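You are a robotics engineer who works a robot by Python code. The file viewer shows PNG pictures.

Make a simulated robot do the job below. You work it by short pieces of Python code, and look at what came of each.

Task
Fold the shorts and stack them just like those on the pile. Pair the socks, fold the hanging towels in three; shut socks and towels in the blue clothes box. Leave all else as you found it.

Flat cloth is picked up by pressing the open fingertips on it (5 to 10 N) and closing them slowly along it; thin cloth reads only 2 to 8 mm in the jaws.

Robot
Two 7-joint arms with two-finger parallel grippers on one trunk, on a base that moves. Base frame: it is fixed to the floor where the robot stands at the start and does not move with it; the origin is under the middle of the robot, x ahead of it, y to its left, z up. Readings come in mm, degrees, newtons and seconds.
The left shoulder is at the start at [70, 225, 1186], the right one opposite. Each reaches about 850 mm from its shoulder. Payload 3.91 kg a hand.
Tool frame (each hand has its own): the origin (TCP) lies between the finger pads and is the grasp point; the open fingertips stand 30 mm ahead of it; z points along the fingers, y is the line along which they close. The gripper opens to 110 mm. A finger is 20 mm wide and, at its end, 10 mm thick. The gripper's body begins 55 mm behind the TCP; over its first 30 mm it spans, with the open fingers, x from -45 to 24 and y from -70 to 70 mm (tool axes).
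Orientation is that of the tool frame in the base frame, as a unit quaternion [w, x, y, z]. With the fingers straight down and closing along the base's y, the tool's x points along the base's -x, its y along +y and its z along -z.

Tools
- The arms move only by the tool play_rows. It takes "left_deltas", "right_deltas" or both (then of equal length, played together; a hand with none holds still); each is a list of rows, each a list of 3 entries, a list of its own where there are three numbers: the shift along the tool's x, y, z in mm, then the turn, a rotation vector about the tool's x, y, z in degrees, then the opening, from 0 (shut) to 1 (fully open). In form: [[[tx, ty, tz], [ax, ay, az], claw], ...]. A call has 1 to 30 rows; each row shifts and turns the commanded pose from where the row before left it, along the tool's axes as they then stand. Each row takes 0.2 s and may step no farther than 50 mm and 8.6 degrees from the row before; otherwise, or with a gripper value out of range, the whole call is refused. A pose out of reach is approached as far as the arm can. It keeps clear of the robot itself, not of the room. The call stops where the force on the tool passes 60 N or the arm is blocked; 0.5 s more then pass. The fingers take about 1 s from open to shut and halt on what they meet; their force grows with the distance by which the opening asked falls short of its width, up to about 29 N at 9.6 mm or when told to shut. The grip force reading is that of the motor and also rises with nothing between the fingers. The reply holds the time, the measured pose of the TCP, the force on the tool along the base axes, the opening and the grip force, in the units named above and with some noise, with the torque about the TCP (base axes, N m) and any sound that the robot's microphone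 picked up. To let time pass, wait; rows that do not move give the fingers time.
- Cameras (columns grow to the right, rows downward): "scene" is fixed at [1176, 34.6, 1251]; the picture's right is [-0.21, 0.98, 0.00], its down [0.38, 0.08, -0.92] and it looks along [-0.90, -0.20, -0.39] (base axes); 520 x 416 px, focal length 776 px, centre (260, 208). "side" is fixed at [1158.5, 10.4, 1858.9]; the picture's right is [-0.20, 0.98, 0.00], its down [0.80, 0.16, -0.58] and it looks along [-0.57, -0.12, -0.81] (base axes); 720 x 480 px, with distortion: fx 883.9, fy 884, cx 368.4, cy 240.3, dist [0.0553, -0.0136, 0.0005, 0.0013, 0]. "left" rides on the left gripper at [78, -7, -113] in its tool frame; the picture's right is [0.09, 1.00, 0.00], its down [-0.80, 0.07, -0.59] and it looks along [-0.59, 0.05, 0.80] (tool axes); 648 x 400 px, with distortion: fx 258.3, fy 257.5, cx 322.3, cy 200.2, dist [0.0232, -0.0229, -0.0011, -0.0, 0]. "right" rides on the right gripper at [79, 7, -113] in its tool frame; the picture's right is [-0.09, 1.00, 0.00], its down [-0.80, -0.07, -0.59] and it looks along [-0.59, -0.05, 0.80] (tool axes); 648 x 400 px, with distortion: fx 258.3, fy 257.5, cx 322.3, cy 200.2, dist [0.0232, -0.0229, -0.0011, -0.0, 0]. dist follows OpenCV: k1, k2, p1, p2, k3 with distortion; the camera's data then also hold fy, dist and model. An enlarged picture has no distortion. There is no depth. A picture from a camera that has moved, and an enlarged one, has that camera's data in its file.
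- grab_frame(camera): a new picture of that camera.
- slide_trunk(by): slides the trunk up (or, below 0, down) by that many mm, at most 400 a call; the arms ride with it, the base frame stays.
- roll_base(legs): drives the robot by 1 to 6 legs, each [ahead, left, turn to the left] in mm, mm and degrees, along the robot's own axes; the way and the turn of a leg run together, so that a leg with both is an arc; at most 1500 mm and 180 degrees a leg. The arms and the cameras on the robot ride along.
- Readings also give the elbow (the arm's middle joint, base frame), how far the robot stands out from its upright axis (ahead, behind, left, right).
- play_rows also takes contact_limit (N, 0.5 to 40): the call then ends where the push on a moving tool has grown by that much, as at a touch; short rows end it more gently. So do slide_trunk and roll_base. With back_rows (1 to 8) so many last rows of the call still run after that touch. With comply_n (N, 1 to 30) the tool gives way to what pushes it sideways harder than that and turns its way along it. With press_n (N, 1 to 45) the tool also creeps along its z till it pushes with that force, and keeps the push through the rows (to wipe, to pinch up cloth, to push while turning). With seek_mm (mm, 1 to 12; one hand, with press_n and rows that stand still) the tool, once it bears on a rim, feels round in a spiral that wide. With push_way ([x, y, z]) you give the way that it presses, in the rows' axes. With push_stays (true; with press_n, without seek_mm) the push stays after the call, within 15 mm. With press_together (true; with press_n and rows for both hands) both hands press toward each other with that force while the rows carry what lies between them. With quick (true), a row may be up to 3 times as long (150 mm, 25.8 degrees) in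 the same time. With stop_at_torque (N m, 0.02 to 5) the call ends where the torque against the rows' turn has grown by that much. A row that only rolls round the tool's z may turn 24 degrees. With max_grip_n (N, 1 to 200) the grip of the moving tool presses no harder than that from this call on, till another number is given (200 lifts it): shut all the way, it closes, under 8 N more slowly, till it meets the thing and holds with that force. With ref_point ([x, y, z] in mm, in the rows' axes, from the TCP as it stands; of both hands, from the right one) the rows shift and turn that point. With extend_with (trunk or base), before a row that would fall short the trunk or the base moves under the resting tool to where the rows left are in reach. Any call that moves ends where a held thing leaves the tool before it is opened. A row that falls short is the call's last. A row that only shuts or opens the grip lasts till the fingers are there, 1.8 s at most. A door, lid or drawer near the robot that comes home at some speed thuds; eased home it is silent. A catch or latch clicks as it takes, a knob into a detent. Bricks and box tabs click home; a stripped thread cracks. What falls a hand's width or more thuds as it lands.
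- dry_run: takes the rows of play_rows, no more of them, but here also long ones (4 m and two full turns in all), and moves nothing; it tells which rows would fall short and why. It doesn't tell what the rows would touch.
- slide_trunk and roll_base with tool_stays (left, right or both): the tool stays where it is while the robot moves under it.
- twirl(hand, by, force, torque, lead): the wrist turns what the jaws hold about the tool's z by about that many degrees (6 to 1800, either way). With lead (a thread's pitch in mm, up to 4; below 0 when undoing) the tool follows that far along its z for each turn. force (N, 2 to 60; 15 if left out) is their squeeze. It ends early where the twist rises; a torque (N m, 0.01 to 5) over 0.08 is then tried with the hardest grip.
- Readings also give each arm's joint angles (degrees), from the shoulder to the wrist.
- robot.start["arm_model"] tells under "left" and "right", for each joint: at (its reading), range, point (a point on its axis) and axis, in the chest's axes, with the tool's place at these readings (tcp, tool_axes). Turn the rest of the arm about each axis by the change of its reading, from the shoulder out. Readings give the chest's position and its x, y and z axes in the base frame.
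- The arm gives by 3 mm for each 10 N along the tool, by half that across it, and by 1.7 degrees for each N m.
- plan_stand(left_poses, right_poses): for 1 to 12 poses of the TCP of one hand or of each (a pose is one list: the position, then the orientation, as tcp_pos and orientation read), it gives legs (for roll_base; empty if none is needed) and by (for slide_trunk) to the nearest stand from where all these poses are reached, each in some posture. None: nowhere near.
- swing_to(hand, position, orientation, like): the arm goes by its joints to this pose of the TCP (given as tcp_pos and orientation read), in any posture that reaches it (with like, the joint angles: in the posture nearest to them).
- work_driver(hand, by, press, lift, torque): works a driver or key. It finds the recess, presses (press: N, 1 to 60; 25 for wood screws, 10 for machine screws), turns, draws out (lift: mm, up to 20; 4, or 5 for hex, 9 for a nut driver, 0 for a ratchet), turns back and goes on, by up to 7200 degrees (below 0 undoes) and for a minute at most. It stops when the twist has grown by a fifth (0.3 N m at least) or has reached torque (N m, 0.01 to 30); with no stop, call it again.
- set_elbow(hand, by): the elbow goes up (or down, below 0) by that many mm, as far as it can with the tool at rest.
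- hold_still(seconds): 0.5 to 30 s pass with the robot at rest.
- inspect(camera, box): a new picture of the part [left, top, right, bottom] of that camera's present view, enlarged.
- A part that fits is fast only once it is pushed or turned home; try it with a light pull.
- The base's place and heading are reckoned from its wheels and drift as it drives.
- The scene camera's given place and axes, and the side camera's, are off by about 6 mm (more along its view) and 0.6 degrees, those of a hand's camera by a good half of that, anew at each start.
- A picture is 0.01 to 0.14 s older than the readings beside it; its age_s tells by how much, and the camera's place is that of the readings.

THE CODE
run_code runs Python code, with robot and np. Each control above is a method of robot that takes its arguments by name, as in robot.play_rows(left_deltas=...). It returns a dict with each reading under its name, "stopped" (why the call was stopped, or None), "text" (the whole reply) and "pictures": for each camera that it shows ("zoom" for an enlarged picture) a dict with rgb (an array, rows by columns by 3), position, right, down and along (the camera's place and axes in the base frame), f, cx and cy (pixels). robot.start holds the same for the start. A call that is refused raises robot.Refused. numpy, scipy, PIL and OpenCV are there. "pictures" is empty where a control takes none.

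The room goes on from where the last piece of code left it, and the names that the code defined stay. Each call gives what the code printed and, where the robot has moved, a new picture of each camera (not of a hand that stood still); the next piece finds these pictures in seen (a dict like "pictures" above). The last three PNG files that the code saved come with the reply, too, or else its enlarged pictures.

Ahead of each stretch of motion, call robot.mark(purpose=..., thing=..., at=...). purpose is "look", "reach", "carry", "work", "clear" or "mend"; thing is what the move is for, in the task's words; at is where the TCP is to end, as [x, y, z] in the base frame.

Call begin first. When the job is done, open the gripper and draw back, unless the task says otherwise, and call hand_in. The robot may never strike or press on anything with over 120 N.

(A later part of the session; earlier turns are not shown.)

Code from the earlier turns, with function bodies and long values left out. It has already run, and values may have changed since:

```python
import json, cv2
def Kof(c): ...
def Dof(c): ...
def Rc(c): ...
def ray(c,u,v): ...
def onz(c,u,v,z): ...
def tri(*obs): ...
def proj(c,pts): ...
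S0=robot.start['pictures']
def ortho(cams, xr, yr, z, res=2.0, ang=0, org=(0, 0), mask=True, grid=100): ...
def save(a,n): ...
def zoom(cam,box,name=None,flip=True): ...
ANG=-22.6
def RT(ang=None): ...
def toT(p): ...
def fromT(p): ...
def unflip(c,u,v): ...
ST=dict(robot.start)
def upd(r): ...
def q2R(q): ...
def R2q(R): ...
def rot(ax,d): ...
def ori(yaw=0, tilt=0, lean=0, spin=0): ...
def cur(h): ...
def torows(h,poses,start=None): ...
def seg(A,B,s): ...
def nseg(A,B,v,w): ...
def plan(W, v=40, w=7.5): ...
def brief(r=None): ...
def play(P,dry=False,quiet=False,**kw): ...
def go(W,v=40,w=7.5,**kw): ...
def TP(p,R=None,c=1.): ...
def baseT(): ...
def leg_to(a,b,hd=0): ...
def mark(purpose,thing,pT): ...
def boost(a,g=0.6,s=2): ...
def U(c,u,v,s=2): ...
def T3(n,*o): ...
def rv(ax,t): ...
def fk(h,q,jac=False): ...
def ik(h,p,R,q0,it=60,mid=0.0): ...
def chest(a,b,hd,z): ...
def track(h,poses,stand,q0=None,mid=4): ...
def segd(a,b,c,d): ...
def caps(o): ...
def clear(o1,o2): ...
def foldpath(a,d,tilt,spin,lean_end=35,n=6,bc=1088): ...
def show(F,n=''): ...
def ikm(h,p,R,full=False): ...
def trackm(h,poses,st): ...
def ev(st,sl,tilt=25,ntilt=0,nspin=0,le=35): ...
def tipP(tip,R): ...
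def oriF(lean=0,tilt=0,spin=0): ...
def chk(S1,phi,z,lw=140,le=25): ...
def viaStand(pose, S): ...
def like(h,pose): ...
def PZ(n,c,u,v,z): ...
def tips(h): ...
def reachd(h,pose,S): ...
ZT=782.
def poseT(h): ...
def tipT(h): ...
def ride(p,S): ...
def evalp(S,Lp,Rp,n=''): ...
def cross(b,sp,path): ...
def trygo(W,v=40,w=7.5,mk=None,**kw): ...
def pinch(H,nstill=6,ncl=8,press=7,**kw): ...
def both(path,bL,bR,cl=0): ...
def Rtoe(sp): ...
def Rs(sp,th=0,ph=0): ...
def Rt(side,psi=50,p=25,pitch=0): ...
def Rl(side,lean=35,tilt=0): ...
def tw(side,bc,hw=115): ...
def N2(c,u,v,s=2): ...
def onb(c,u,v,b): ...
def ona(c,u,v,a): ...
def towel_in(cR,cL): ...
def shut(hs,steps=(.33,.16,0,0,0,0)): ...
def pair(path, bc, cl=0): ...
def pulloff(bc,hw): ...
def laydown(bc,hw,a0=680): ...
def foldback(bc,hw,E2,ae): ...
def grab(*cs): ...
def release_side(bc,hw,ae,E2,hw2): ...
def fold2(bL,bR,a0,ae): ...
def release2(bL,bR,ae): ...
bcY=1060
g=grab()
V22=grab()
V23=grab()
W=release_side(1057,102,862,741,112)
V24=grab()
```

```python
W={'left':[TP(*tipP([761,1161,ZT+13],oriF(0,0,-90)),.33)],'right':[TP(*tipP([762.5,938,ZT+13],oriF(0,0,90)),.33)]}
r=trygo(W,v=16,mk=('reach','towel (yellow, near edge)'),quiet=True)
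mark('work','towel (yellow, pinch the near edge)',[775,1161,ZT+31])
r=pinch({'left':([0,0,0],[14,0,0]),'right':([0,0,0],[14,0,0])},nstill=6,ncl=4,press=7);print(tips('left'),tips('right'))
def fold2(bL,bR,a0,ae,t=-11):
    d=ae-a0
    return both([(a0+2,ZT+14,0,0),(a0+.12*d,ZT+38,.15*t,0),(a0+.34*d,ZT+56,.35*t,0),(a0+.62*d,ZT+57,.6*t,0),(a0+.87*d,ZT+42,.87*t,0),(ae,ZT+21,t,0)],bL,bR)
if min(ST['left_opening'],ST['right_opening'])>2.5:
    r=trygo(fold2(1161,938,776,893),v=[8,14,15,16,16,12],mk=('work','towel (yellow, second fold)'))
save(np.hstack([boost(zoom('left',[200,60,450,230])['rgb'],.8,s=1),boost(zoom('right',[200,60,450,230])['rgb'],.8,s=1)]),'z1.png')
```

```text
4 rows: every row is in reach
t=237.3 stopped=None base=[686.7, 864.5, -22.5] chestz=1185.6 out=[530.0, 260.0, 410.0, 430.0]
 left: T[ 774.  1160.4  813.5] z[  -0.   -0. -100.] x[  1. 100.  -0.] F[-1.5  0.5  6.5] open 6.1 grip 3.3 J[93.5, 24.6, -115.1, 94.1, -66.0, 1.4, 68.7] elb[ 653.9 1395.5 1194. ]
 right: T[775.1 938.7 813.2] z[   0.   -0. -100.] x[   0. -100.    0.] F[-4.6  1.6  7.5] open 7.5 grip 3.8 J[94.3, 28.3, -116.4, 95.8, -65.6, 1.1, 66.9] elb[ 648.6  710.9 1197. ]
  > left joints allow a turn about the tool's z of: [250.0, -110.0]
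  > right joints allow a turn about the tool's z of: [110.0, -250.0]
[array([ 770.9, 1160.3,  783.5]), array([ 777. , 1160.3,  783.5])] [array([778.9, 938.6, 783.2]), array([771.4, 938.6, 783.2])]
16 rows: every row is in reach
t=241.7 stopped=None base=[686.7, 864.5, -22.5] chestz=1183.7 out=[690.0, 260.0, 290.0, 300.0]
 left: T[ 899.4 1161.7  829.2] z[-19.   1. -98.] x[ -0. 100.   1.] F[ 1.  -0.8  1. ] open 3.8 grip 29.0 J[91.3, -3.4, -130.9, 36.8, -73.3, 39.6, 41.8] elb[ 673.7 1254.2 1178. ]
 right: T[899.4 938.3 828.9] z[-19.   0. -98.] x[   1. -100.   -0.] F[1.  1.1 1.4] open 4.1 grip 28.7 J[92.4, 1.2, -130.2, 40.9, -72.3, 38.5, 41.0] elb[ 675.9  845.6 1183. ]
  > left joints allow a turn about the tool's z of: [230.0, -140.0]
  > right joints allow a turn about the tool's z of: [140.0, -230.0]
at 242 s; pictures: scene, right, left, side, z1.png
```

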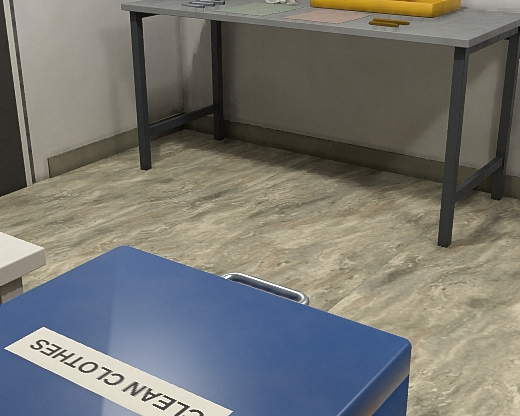

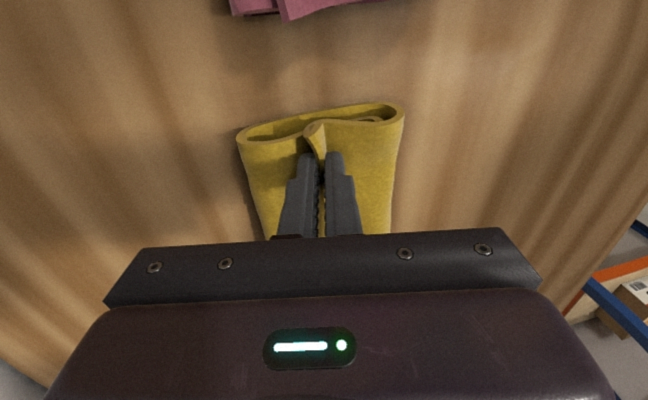

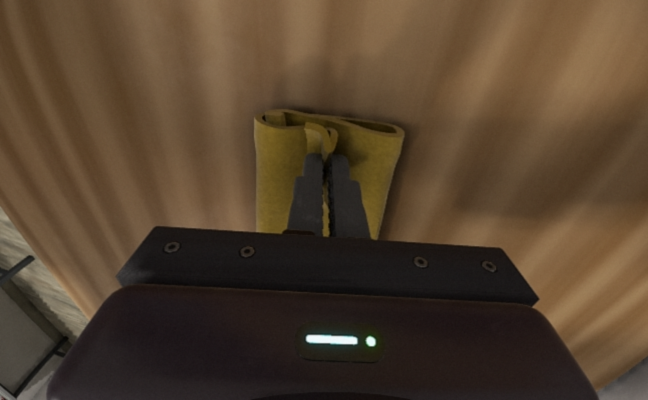

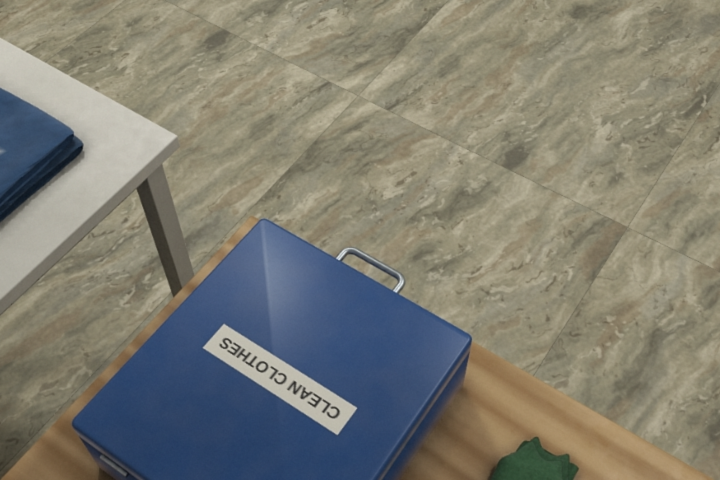

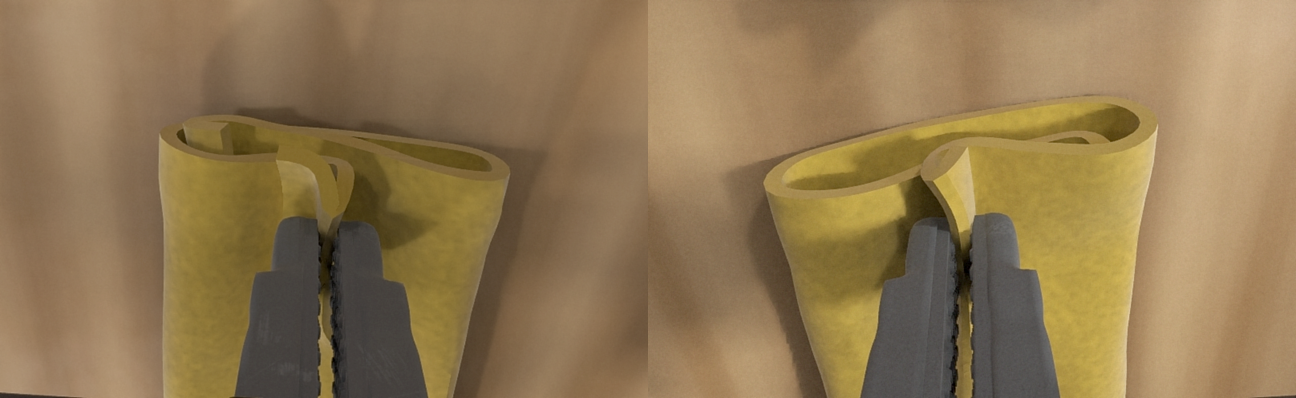

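```python
W=both([(897,ZT+21,-10,0,.15),(904,ZT+22,-8,0,.26),(945,ZT+22,4,0,.26),(915,ZT+95,10,0,.4),(860,ZT+200,10,0,.5)],1161,938)
r=trygo(W,v=[3,4,10,25,35],mk=('clear','towel (yellow)'))
V25=grab();save(np.hstack([boost(zoom('left',[220,30,450,230])['rgb'],.8,s=1),boost(zoom('right',[200,30,430,230])['rgb'],.8,s=1)]),'z1.png')
save(np.hstack([ortho([V25['left']],(760,990),(880,1240),795,.6,ang=ANG,grid=50),ortho([V25['right']],(760,990),(880,1240),795,.6,ang=ANG,grid=50)]),'o.png')
zs1=zoom('side',[60,380,200,480]);zs2=zoom('scene',[200,250,340,330]);save(np.hstack([cv2.resize(zs1['rgb'],(648,432)),cv2.resize(zs2['rgb'],(540,432))]),'z2.png')
```

```text
16 rows: every row is in reach
t=246.2 stopped=None base=[686.7, 864.5, -22.5] chestz=1184.8 out=[600.0, 260.0, 400.0, 420.0]
 left: T[ 854.2 1161.4 1012.1] z[ 17.   0. -99.] x[  0. 100.   0.] F[-0.8  0.   0.3] open 55.1 grip 0.1 J[119.6, 22.7, -114.8, 91.4, -72.5, 17.4, 67.2] elb[ 625.5 1385.8 1318. ]
 right: T[ 855.1  939.  1012.5] z[ 17.  -1. -99.] x[  -0. -100.    1.] F[ 0.7  1.3 -1.4] open 55.1 grip 0.2 J[120.8, 25.6, -116.7, 92.7, -72.4, 17.6, 65.6] elb[ 619.5  723.6 1320. ]
  > left joints allow a turn about the tool's z of: [250.0, -110.0]
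  > right joints allow a turn about the tool's z of: [110.0, -250.0]
at 246 s; pictures: scene, right, left, side, z1.png, o.png, z2.png
```

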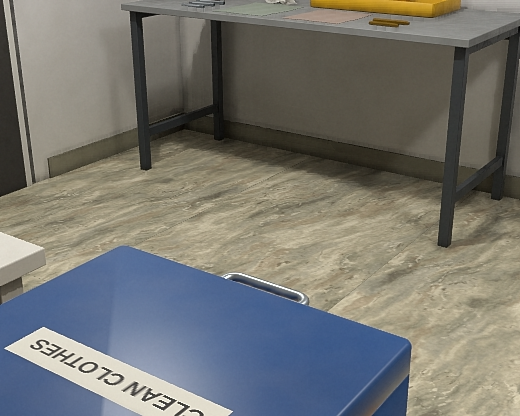

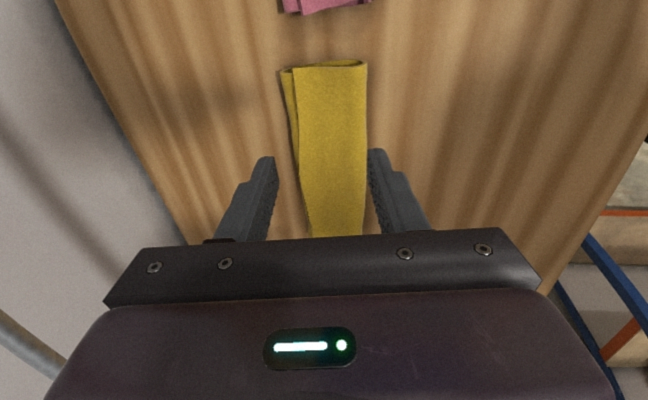

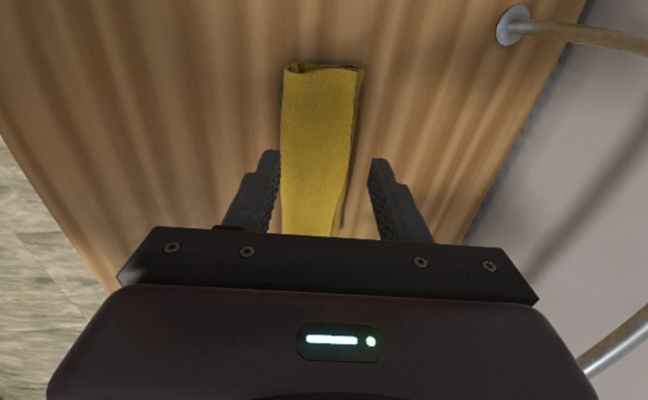

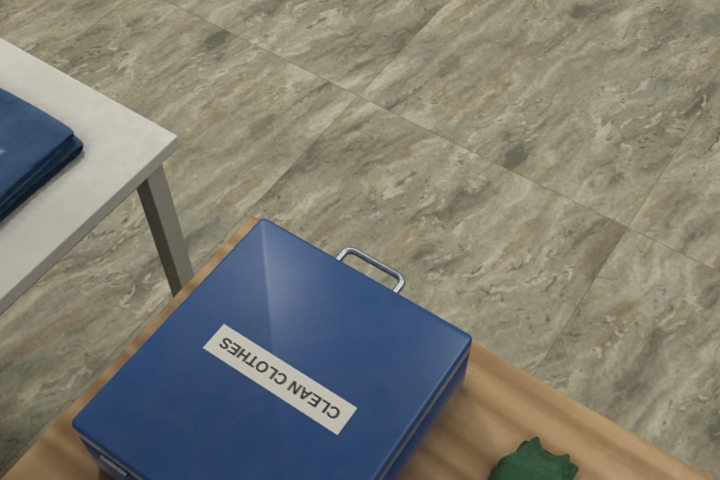

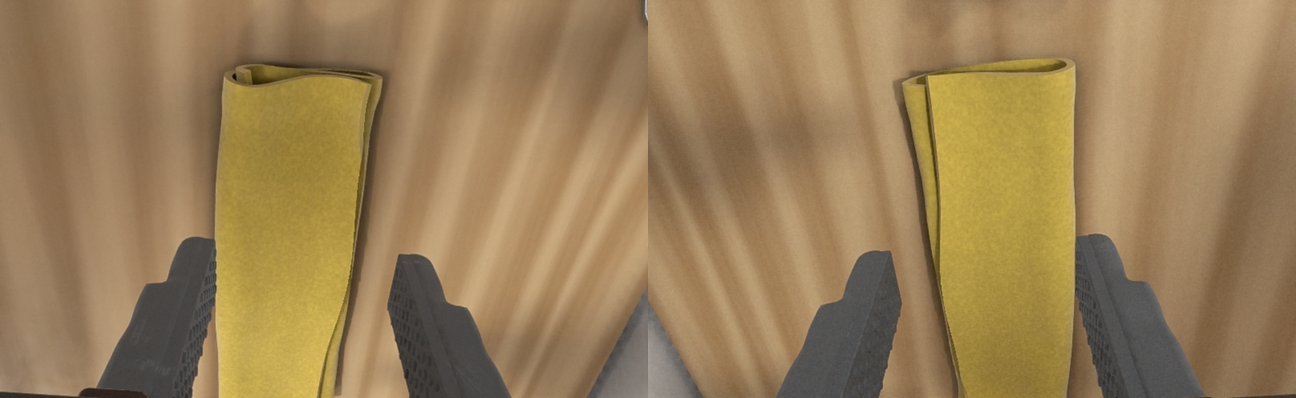

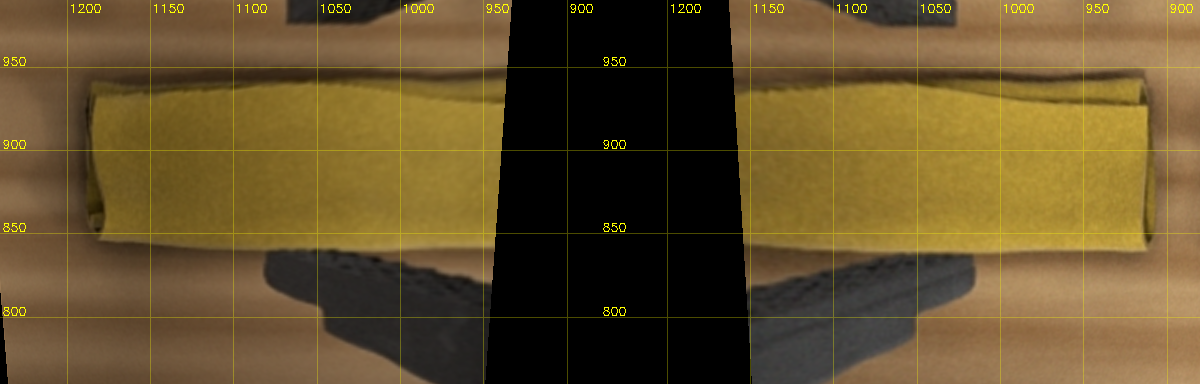

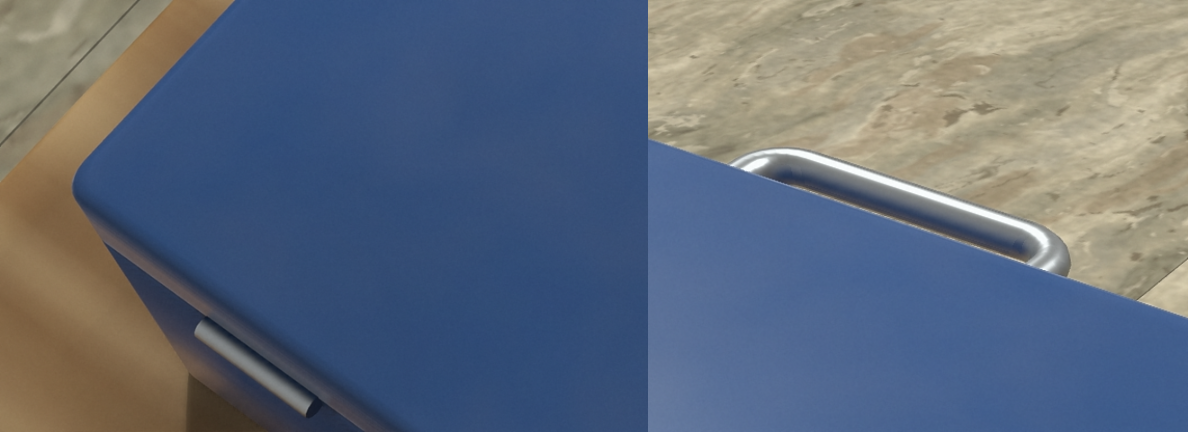

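```python
sd=robot.grab_frame(camera='side')['pictures']['side'];sc=robot.grab_frame(camera='scene')['pictures']['scene']
T3('label c1',(sd,224,325),(sc,43,327));T3('label c2',(sd,203,347),(sc,5,349));
T3('label c1 R',(sd,224,325),(S0['left'],60,207));T3('label c2 R',(sd,203,347),(S0['left'],61,227))
T3('handle R bend',(S0['left'],124,86),(S0['right'],503,168),(sd,348,250));T3('handle L bend',(S0['left'],212,123),(S0['right'],561,186),(sd,402,278))
T3('handle R root',(S0['left'],121,110),(S0['right'],489,187));T3('handle L root',(S0['left'],209,147),(S0['right'],546,205))
for zt in(895,902):
    for n,(u_,v_) in dict(FR=(262,218),FL=(473,337),BR=(72,424)).items(): PZ(n,sd,u_,v_,zt)
for zh in(875,885): PZ('hinge a',zs1,203*zs1['rgb'].shape[1]/648,326*zs1['rgb'].shape[0]/432,zh);PZ('hinge b',zs1,313*zs1['rgb'].shape[1]/648,408*zs1['rgb'].shape[0]/432,zh)
PZ('base BR',zs1,190*zs1['rgb'].shape[1]/648,372*zs1['rgb'].shape[0]/432,ZT)
PZ('base FR',S0['right'],382,127,ZT);PZ('base FL',S0['left'],303,151,ZT)
```

```text
label c1 [702.4  -9.6 892.3] [2.2 2.2]
label c2 [740.1 -13.1 888.5] [1.7 1.7]
label c1 R [712.5   3.6 909.3] [5.7 5.7]
label c2 R [750.7   2.9 910.4] [5.9 5.9]
handle R bend [522.9  60.7 895.1] [5.9 3.  7.4]
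handle L bend [520.4 145.6 896.5] [7.8 1.3 8.4]
handle R root [548.6  65.9 894.7] [0.4 0.4]
handle L root [549.7 156.3 893.2] [0.3 0.3]
FR [546.3 -74.6 895. ]
FL [544.3 256.9 895. ]
BR [905.6 -70.3 895. ]
FR [550.1 -70.8 902. ]
FL [548.1 258.3 902. ]
BR [906.7 -66.5 902. ]
hinge a [911.1 -24.1 875. ]
hinge b [911.4  16.1 875. ]
hinge a [912.7 -19.2 885. ]
hinge b [912.9  20.6 885. ]
base BR [908.9 -62.5 782. ]
base FR [550.3 -53.9 782. ]
base FL [555.2 270.1 782. ]
at 246 s; pictures: none, as the robot has not moved
```

```python
HG=np.array([937,880.]);HB=np.array([540,894.]);bH=128
def hpos(th,HG_=None,HB_=None):
    g=HG if HG_ is None else HG_;d=(HB if HB_ is None else HB_)-g;t=np.radians(th)
    return g+[d[0]*np.cos(t)+d[1]*np.sin(t),-d[0]*np.sin(t)+d[1]*np.cos(t)]
def lidpose(th,pitch,spin=90,b=None):
    R=oriF(0,90-pitch,spin);a,z=hpos(th);return (np.array([a,bH if b is None else b,z])-R[:,2]*16,R)
def bodyclr(o,S):
    c,Rr=chest(*S);m=1e9
    for a,b,r in caps(o)[1:]:
        X=(a+(b-a)*np.linspace(0,1,7)[:,None]-c)@Rr
        for lo,hi in(([-100,-160,-200],[130,160,100]),([-80,-60,-1000],[60,60,0])):
            m=min(m,np.linalg.norm(np.maximum(0,np.maximum(lo-X,X-hi)),axis=1).min()-r)
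    return m
for z in(1186,1300):
  for S in[(170,200,0),(220,200,0),(220,300,0),(260,300,0)]:
    for p0,p1 in((50,45),(65,35)):
        S_=(*S,z);F=trackm('right',[lidpose(t,p0+(p1-p0)*t/105) for t in(0,20,40,60,80,105)],S_)
        print(S_,p0,p1,[round(o['e']) for o in F],[round(o['m']) for o in F],[round(bodyclr(o,S_)) for o in F])
```

```text
(170, 200, 0, 1186) 50 45 [0, 0, 0, 0, 0, 69] [6, 2, 9, 11, 15, 11] [54, 80, 122, 172, 152, 154]
(170, 200, 0, 1186) 65 35 [0, 0, 0, 0, 0, 36] [10, 8, 7, 10, 18, 1] [99, 105, 133, 172, 158, 158]
(220, 200, 0, 1186) 50 45 [0, 20, 0, 0, 0, 36] [0, 0, 6, 8, 13, 10] [4, 45, 89, 159, 162, 150]
(220, 200, 0, 1186) 65 35 [0, 11, 0, 0, 0, 1] [2, 2, 6, 8, 15, 0] [49, 70, 101, 159, 167, 152]
(220, 300, 0, 1186) 50 45 [57, 72, 0, 0, 0, 23] [1, 1, 3, 7, 13, 13] [38, 80, 94, 178, 194, 162]
(220, 300, 0, 1186) 65 35 [42, 51, 0, 0, 0, 0] [4, 4, 2, 5, 14, 22] [70, 90, 110, 181, 202, 168]
(260, 300, 0, 1186) 50 45 [74, 96, 21, 0, 0, 0] [1, 1, 1, 8, 13, 20] [9, 41, 77, 157, 199, 158]
(260, 300, 0, 1186) 65 35 [62, 72, 7, 0, 0, 0] [2, 2, 2, 3, 12, 29] [32, 50, 84, 161, 203, 182]
(170, 200, 0, 1300) 50 45 [0, 0, 0, 0, 0, 71] [18, 5, 5, 4, 17, 9] [60, 40, 67, 108, 156, 180]
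(170, 200, 0, 1300) 65 35 [0, 0, 0, 0, 0, 20] [17, 6, 7, 12, 21, 8] [100, 110, 147, 180, 183, 172]
(220, 200, 0, 1300) 50 45 [0, 0, 0, 4, 0, 0] [13, 0, 0, 0, 11, 13] [22, -35, 53, 102, 144, 180]
(220, 200, 0, 1300) 65 35 [0, 0, 0, 0, 0, 0] [13, 3, 8, 12, 20, 24] [51, 60, 109, 156, 186, 175]
(220, 300, 0, 1300) 50 45 [0, 81, 37, 19, 0, 0] [9, 9, 1, 4, 10, 22] [23, 84, 114, 62, 137, 188]
(220, 300, 0, 1300) 65 35 [0, 38, 28, 61, 0, 0] [8, 1, 1, 6, 14, 27] [51, -36, 35, 40, 129, 186]
(260, 300, 0, 1300) 50 45 [0, 92, 117, 16, 0, 0] [5, 5, 5, 1, 5, 20] [1, 5, 55, 88, 136, 173]
(260, 300, 0, 1300) 65 35 [0, 73, 46, 0, 0, 0] [3, 3, 3, 13, 23, 29] [13, 51, 103, 139, 200, 203]
at 246 s; pictures: none, as the robot has not moved
```

```python
S4=(185,175,0)
mark('reach','blue clothes box',ride(poseT('right')[0],S4))
r=upd(robot.roll_base(legs=[leg_to(*S4)]));brief(r);print(baseT())
```

```text
t=251.3 stopped=None base=[235.0, 71.9, -22.7] chestz=1184.8 out=[600.0, 260.0, 400.0, 410.0]
 left: T[ 739.5  257.4 1011.9] z[ 17.  -0. -99.] x[  0. 100.   0.] F[-0.1  1.4  0.8] open 55.1 grip 0.0 J[119.5, 22.7, -114.8, 91.3, -72.6, 17.4, 67.2] elb[ 510.3  481.1 1318. ]
 right: T[ 740.4   35.2 1011.9] z[ 17.  -1. -99.] x[  -0. -100.    1.] F[0.5 0.6 0.2] open 55.1 grip 0.0 J[120.7, 25.6, -116.7, 92.7, -72.3, 17.5, 65.5] elb[ 504.3 -181.1 1319. ]
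(array([189.3, 156.7]), -0.09999999999999787)
at 251 s; pictures: scene, right, left, side
```

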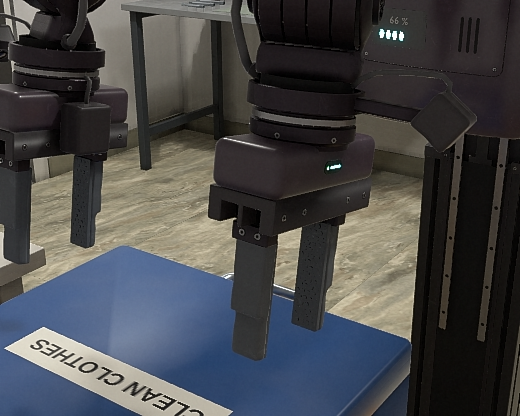

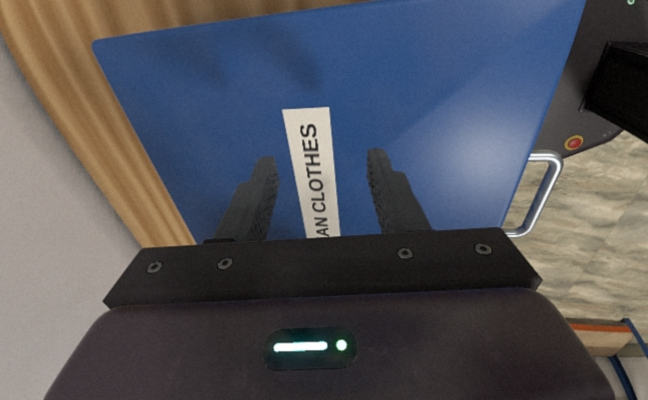

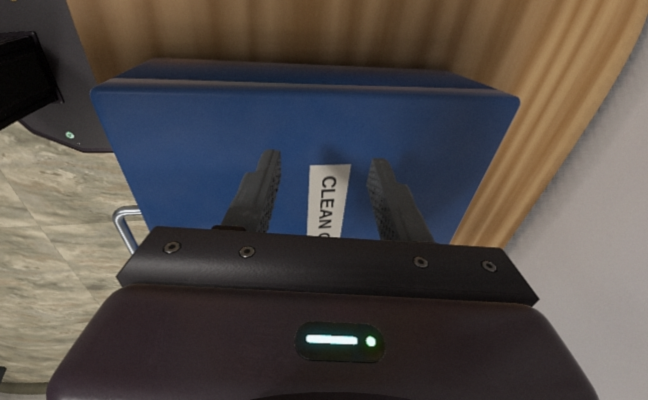

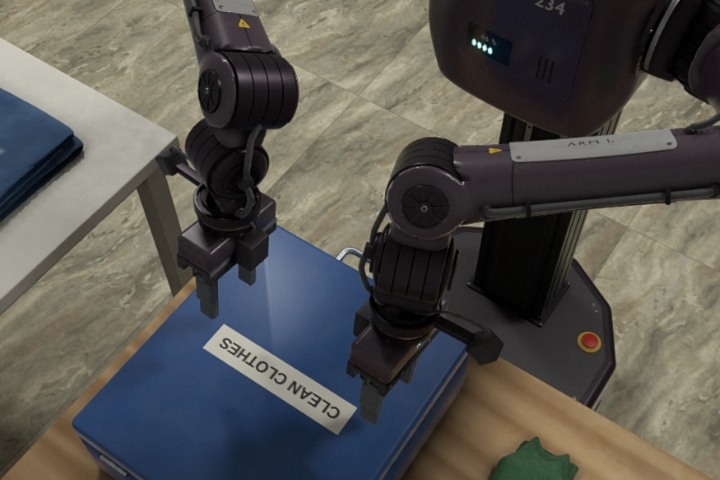

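```python
V26=dict(seen)
T3('handle L bend',(V26['left'],118,213),(V26['right'],524,230))
for zt in(903,908):
    for n,c,u_,v_ in[('FL','left',90,93),('BL','left',520,100),('BR','right',93,42),('lab1','right',283,109),('lab2','right',329,107),('lab3','left',310,165),('lab4','left',350,165)]: PZ(n,V26[c],u_,v_,zt)
PZ('base FL',V26['left'],150,58,ZT);PZ('base BL',V26['left'],450,70,ZT)
save(np.hstack([ortho([V26['left']],(500,980),(-80,330),894,.7,ang=ANG,grid=50),ortho([V26['right']],(500,980),(-80,330),894,.7,ang=ANG,grid=50)]),'o.png')
save(boost(zoom('left',[80,45,250,130])['rgb'],.7),'z1.png')
```

```text
handle L bend [562.8 156.4 896.4] [2. 2.]
FL [588.5 272.9 903. ]
BL [949.2 281.4 903. ]
BR [952.2 -39.8 903. ]
lab1 [793.1  23.2 903. ]
lab2 [752.3  23.1 903. ]
lab3 [750.9 213.1 903. ]
lab4 [791.3 212.7 903. ]
FL [591.4 274.4 908. ]
BL [943.8 282.7 908. ]
BR [946.8 -39.8 908. ]
lab1 [791.4  21.8 908. ]
lab2 [751.4  21.6 908. ]
lab3 [750.  215.9 908. ]
lab4 [789.6 215.5 908. ]
base FL [590.7 276.9 782. ]
base BL [948.  284.8 782. ]
at 251 s; pictures: o.png, z1.png
```

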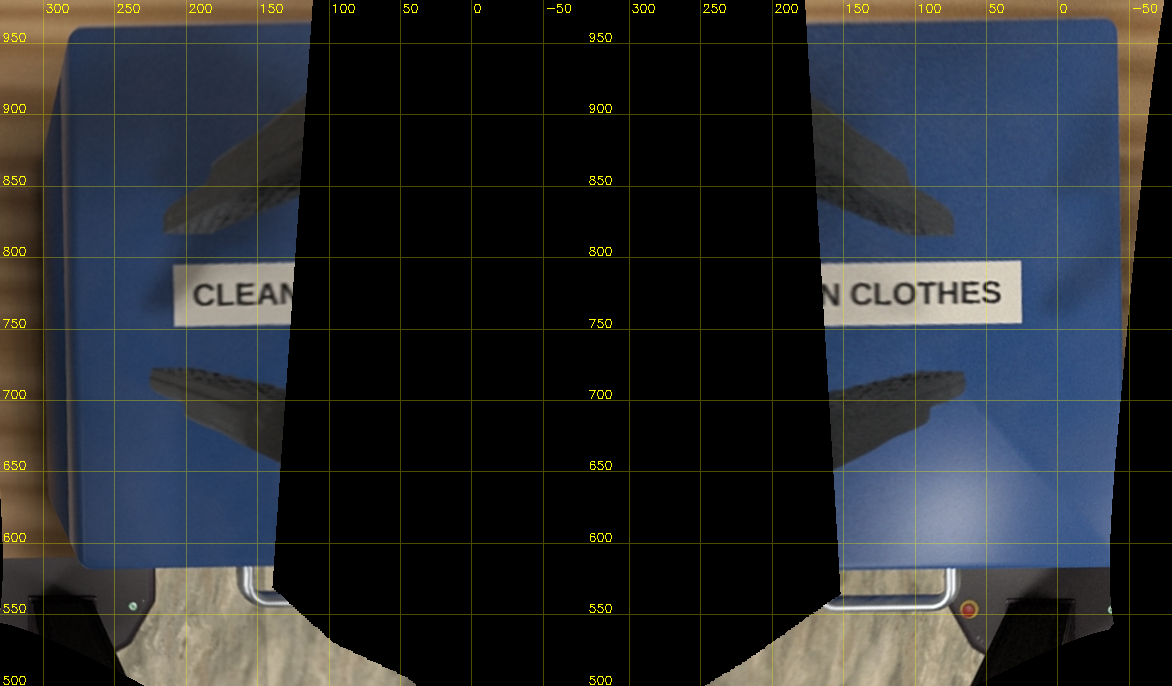

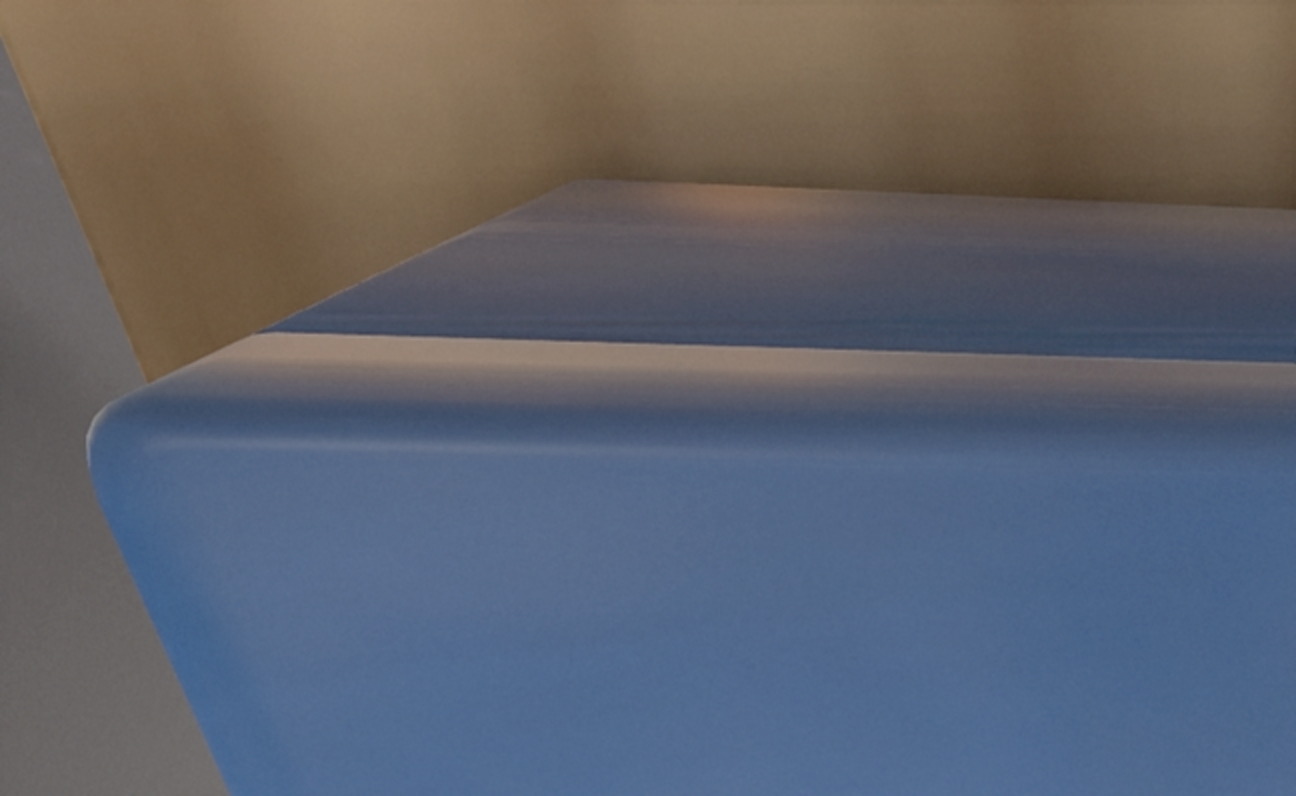

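```python
HG=np.array([951,883.]);HB=np.array([559,895.]);bH=118
def pitchOf(th): return 68+(28-68)*th/105
g0=lidpose(0,68);pre=(g0[0]-g0[1][:,2]*50,g0[1])
arc=[TP(*lidpose(t,pitchOf(t)),.24) for t in range(0,106,7)]
go({'right':[TP(*pre,.24)]+arc},dry=True)
```

```text
38 rows: right hand would fall short: row 29, 30 (row 29: joint 3 at its end (1 is at the shoulder); short by 11.0 mm and 1.0 degrees; the last pose is in reach with the trunk moved by 50.0 mm; with extend_with the robot looks for a place from which the rows are in reach)
at 251 s; pictures: scene, side
```

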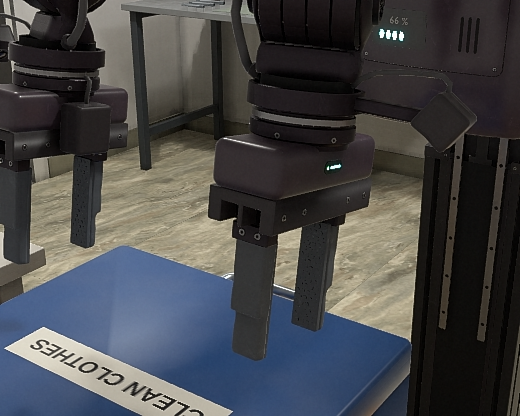

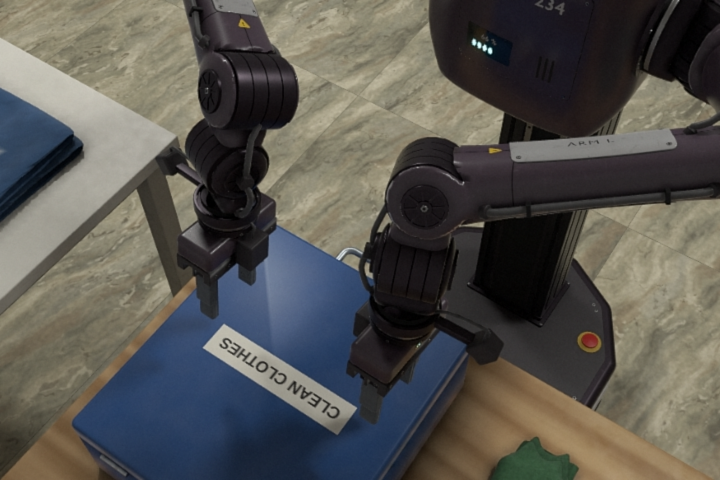

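```python
W={'right':[TP(pre[0]+[30,-10,40],pre[1],.3),TP(*pre,.24)],'left':[TP(*tipP([745,400,ZT+170],oriF(0,5,-85)),.5),TP(*tipP([745,445,ZT+130],oriF(0,0,-80)),.5)]}
r=trygo(W,v=[38,22],mk=('reach','blue clothes box (lid handle)'))
V27=grab();zh=zoom('right',[220,40,440,200]);save(boost(zh['rgb'],.8),'z1.png')
```

```text
9 rows: every row is in reach
t=254.3 stopped=None base=[234.8, 71.8, -22.7] chestz=1185.4 out=[620.0, 260.0, 480.0, 350.0]
 left: T[746.  444.7 942.1] z[   0.    0. -100.] x[-17.  98.   0.] F[-0.7 -1.1 -0.4] open 55.1 grip 0.1 J[114.9, 39.5, -126.3, 82.7, -72.6, 20.9, 50.1] elb[ 483.6  560.9 1276. ]
 right: T[535.8 117.7 955.2] z[ 37.  -0. -93.] x[   0. -100.    0.] F[ 0.7  1.4 -1.4] open 26.1 grip 0.0 J[122.0, 13.7, -109.4, 135.5, -71.3, -5.3, 119.5] elb[ 514.8 -120.4 1337. ]
  > left joints allow a turn about the tool's z of: [230.0, -120.0]
  > right joints allow a turn about the tool's z of: [50.0, -300.0]
at 254 s; pictures: scene, right, left, side, z1.png
```

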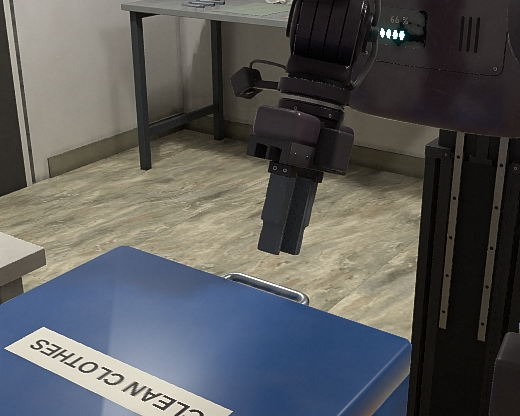

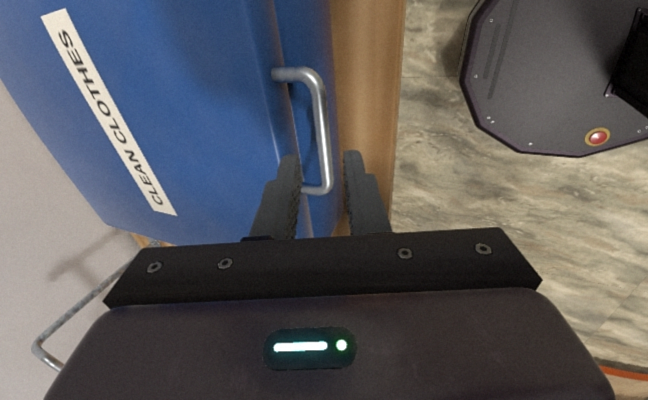

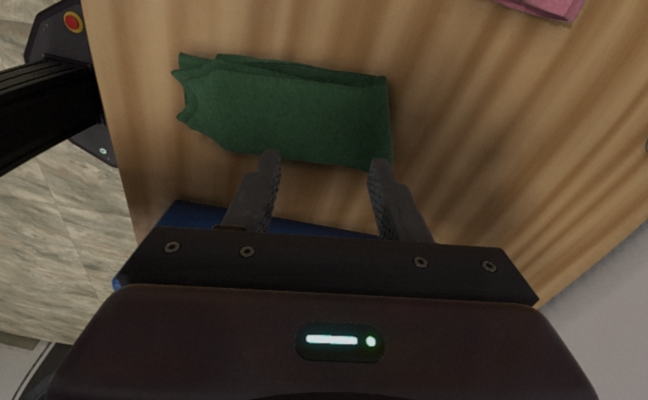

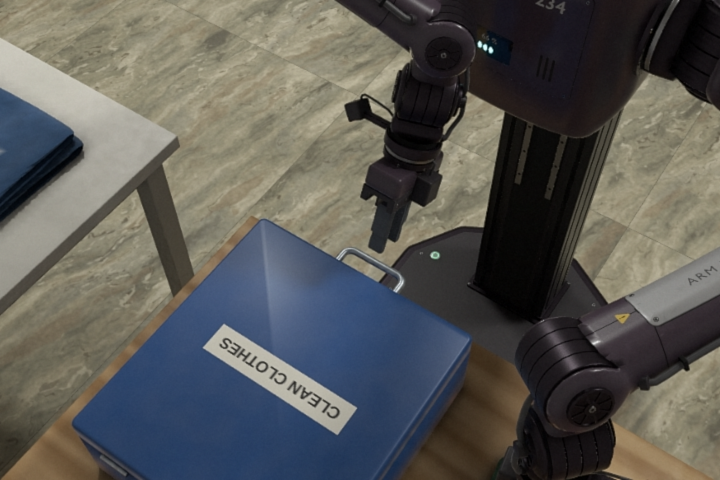

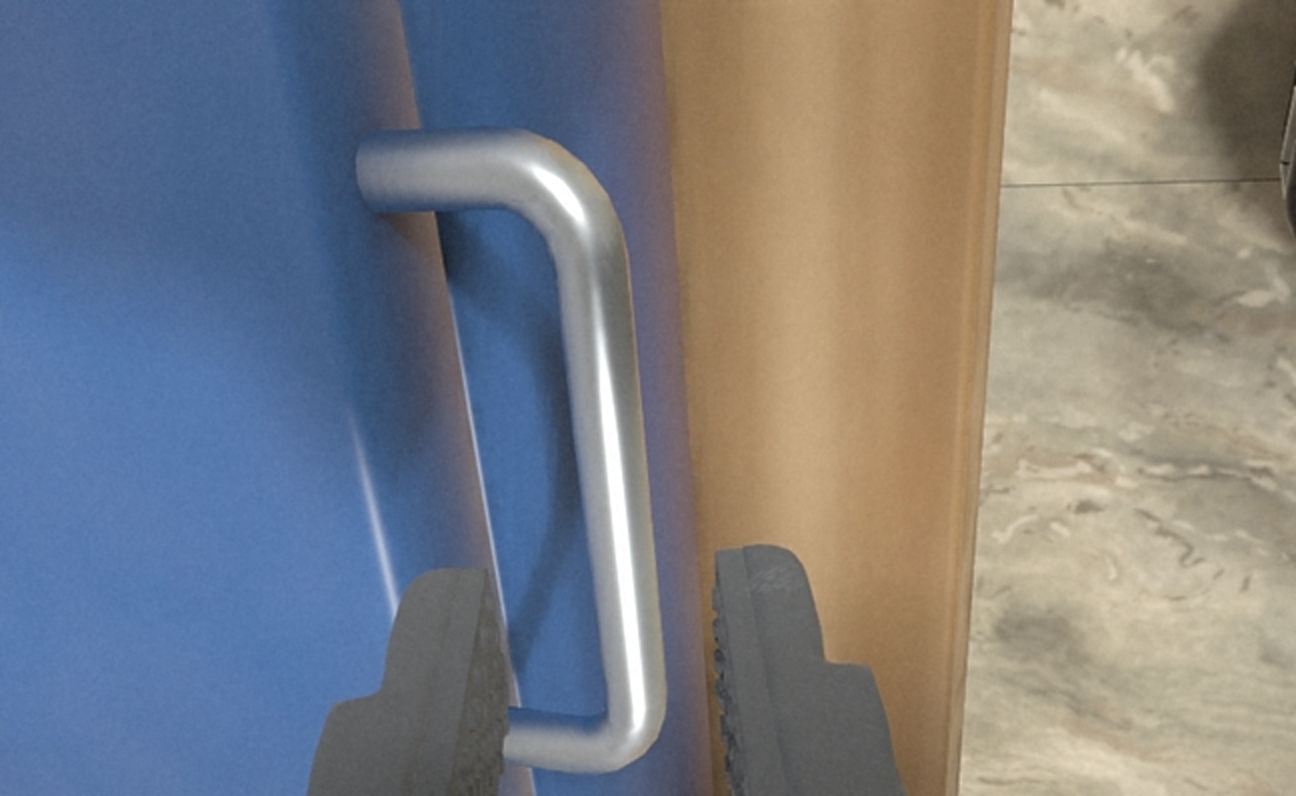

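```python
b1=T3('bend R',N2(zh,568,190),(V26['right'],554,161));b2=T3('bend L',N2(zh,625,732),(V26['right'],524,230))
for z_ in(892,895,898): print(toT(onz(*N2(zh,597,300),z_)),toT(onz(*N2(zh,630,650),z_)),toT(onz(*N2(zh,365,172),z_)),toT(onz(V26['right'],541,195,z_)))
```

```text
bend R [562.6  76.5 895.8] [1.7 1.7]
bend L [560.7 157.1 897. ] [0.2 0.2]
[561.   89.6 892. ] [560.8 144.6 892. ] [594.2  73.2 892. ] [557.6 116.3 892. ]
[559.7  88.7 895. ] [559.5 142.8 895. ] [592.2  72.6 895. ] [559.6 114.3 895. ]
[558.3  87.9 898. ] [558.1 140.9 898. ] [590.3  72.  898. ] [561.6 112.3 898. ]
at 254 s; pictures: none, as the robot has not moved
```

```python
HB=np.array([559.5,895.5]);bH=117
def lidpose(th,pitch,spin=90,b=None):
    R=oriF(0,90-pitch,spin);a,z=hpos(th);return (np.array([a,(bH if b is None else b)+0.02*(a-HB[0]),z])-R[:,2]*14,R)
g0=lidpose(0,68)
r=trygo({'right':[TP(*g0,.24)]},v=11,mk=('reach','blue clothes box (lid handle)'))
if abs(np.array(ST['right_wrist_force'])).max()<6:
    mark('work','blue clothes box (grip the handle)',g0[0])
    r=play({'right':[(*cur('right'),0)]*3},max_grip_n=14)
```

```text
5 rows: every row is in reach
t=255.8 stopped=None base=[234.8, 71.7, -22.7] chestz=1185.0 out=[620.0, 260.0, 480.0, 340.0]
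 left: T[746.  444.9 942.3] z[   0.    0. -100.] x[-17.  98.   0.] F[-0.8 -0.9 -0.3] open 55.1 grip 0.0 J[115.0, 39.6, -126.3, 82.7, -72.7, 20.9, 50.1] elb[ 483.6  560.9 1276. ]
 right: T[553.7 116.8 909. ] z[ 37.  -0. -93.] x[  -0. -100.    0.] F[0.7 2.  0.9] open 26.1 grip 0.1 J[116.3, 11.7, -116.9, 130.6, -67.2, -13.5, 115.2] elb[ 531.6 -111.3 1308.9]
  > right joints allow a turn about the tool's z of: [60.0, -300.0]
t=258.0 stopped=None base=[234.9, 71.7, -22.7] chestz=1185.0 out=[620.0, 260.0, 490.0, 340.0]
 left: T[746.  445.1 942.1] z[   0.    0. -100.] x[-17.  98.   0.] F[-0.8 -0.9 -0.4] open 55.1 grip 0.0 J[115.0, 39.6, -126.2, 82.8, -72.7, 20.9, 50.1] elb[ 483.6  560.9 1276. ]
 right: T[553.8 117.1 909.4] z[ 38.  -0. -93.] x[   1. -100.    0.] F[1.5 2.2 1.8] open 9.9 grip 15.5 J[116.3, 11.7, -116.9, 130.7, -67.2, -13.7, 114.9] elb[ 531.6 -111.3 1308.9]
  > right joints allow a turn about the tool's z of: [60.0, -300.0]
at 258 s; pictures: scene, right, side
```

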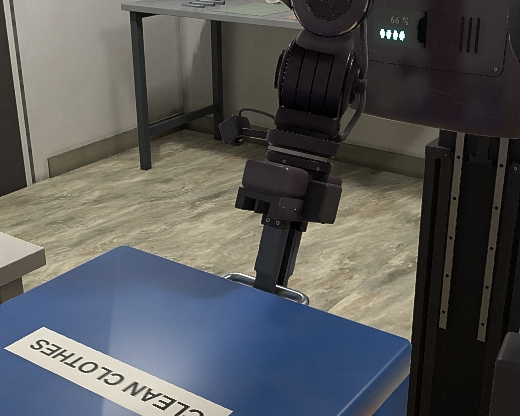

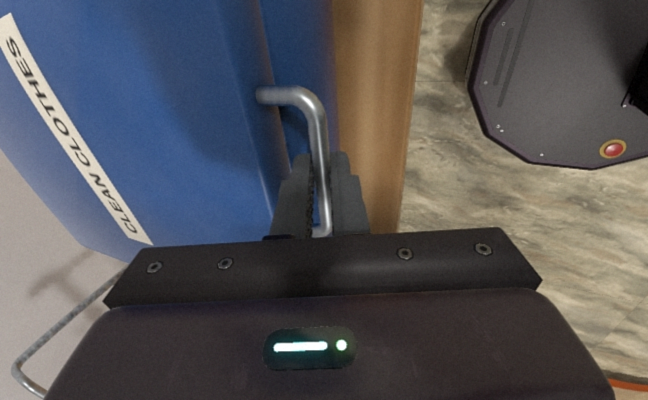

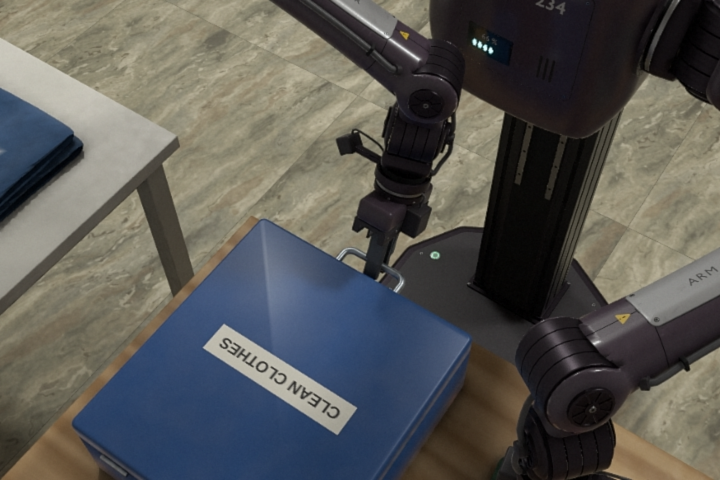

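```python
def lidrows(ths): return {'right':[TP(*lidpose(t,pitchOf(t)),0) for t in ths]}
mark('work','blue clothes box (open the lid)',lidpose(14,pitchOf(14))[0])
r=play(lidrows([.7,1.6,3,5,7.5,10.5,14]))
```

```text
t=259.9 stopped=None base=[234.8, 71.8, -22.7] chestz=1185.0 out=[620.0, 260.0, 480.0, 370.0]
 left: T[745.7 445.1 942.3] z[   0.    0. -100.] x[-17.  98.   0.] F[-0.7 -1.  -0.3] open 55.1 grip 0.0 J[114.9, 39.5, -126.3, 82.6, -72.6, 21.0, 50.1] elb[ 484.  560. 1276.]
 right: T[ 566.8  117.2 1002.3] z[ 45.   1. -89.] x[   1. -100.   -1.] F[-2.6  3.7 -4.8] open 10.1 grip 15.5 J[131.7, 16.5, -109.9, 134.5, -68.6, -0.8, 115.4] elb[ 484.2 -135.3 1375. ]
  > right joints allow a turn about the tool's z of: [60.0, -300.0]
at 260 s; pictures: scene, right, side
```

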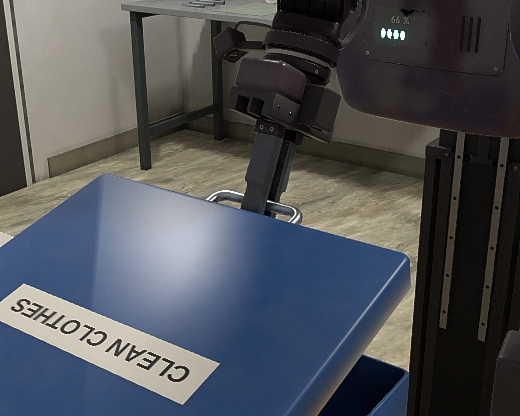

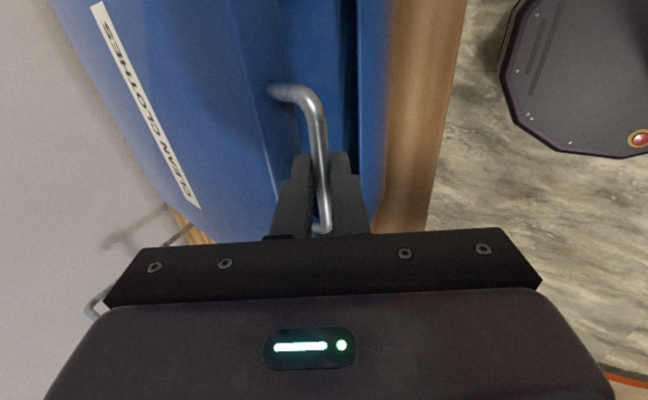

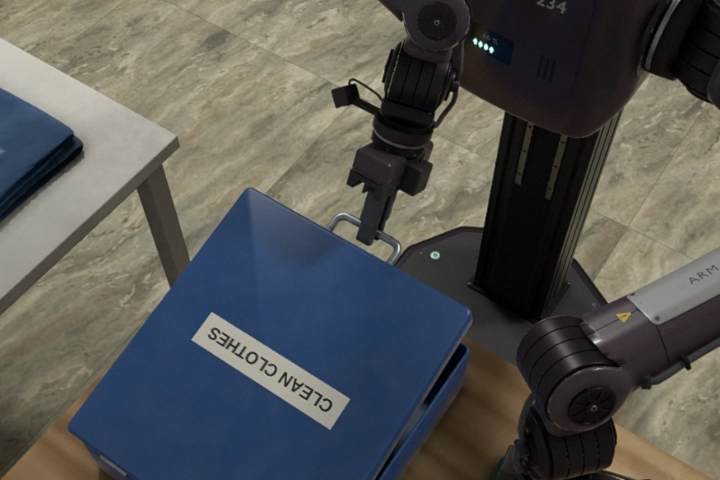

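```python
mark('work','blue clothes box (open the lid)',lidpose(60,pitchOf(60))[0])
r=play(lidrows(list(np.linspace(14,60,13)[1:])))
```

```text
t=262.8 stopped=None base=[234.9, 71.8, -22.7] chestz=1185.2 out=[620.0, 260.0, 490.0, 360.0]
 left: T[746.2 445.6 941.8] z[   0.    0. -100.] x[-17.  98.   0.] F[-0.6  1.   0.4] open 55.1 grip 0.0 J[115.0, 39.6, -126.2, 82.8, -72.7, 20.9, 50.2] elb[ 483.6  560.9 1277. ]
 right: T[ 756.8  120.5 1239.2] z[ 71.  -0. -71.] x[  -0. -100.    0.] F[ 0.8  5.9 -4.9] open 9.9 grip 13.4 J[147.9, 16.0, -114.2, 96.4, -68.4, 9.7, 79.8] elb[ 423.8 -133.4 1430. ]
  > right joints allow a turn about the tool's z of: [90.0, -270.0]
at 263 s; pictures: scene, right, side
```

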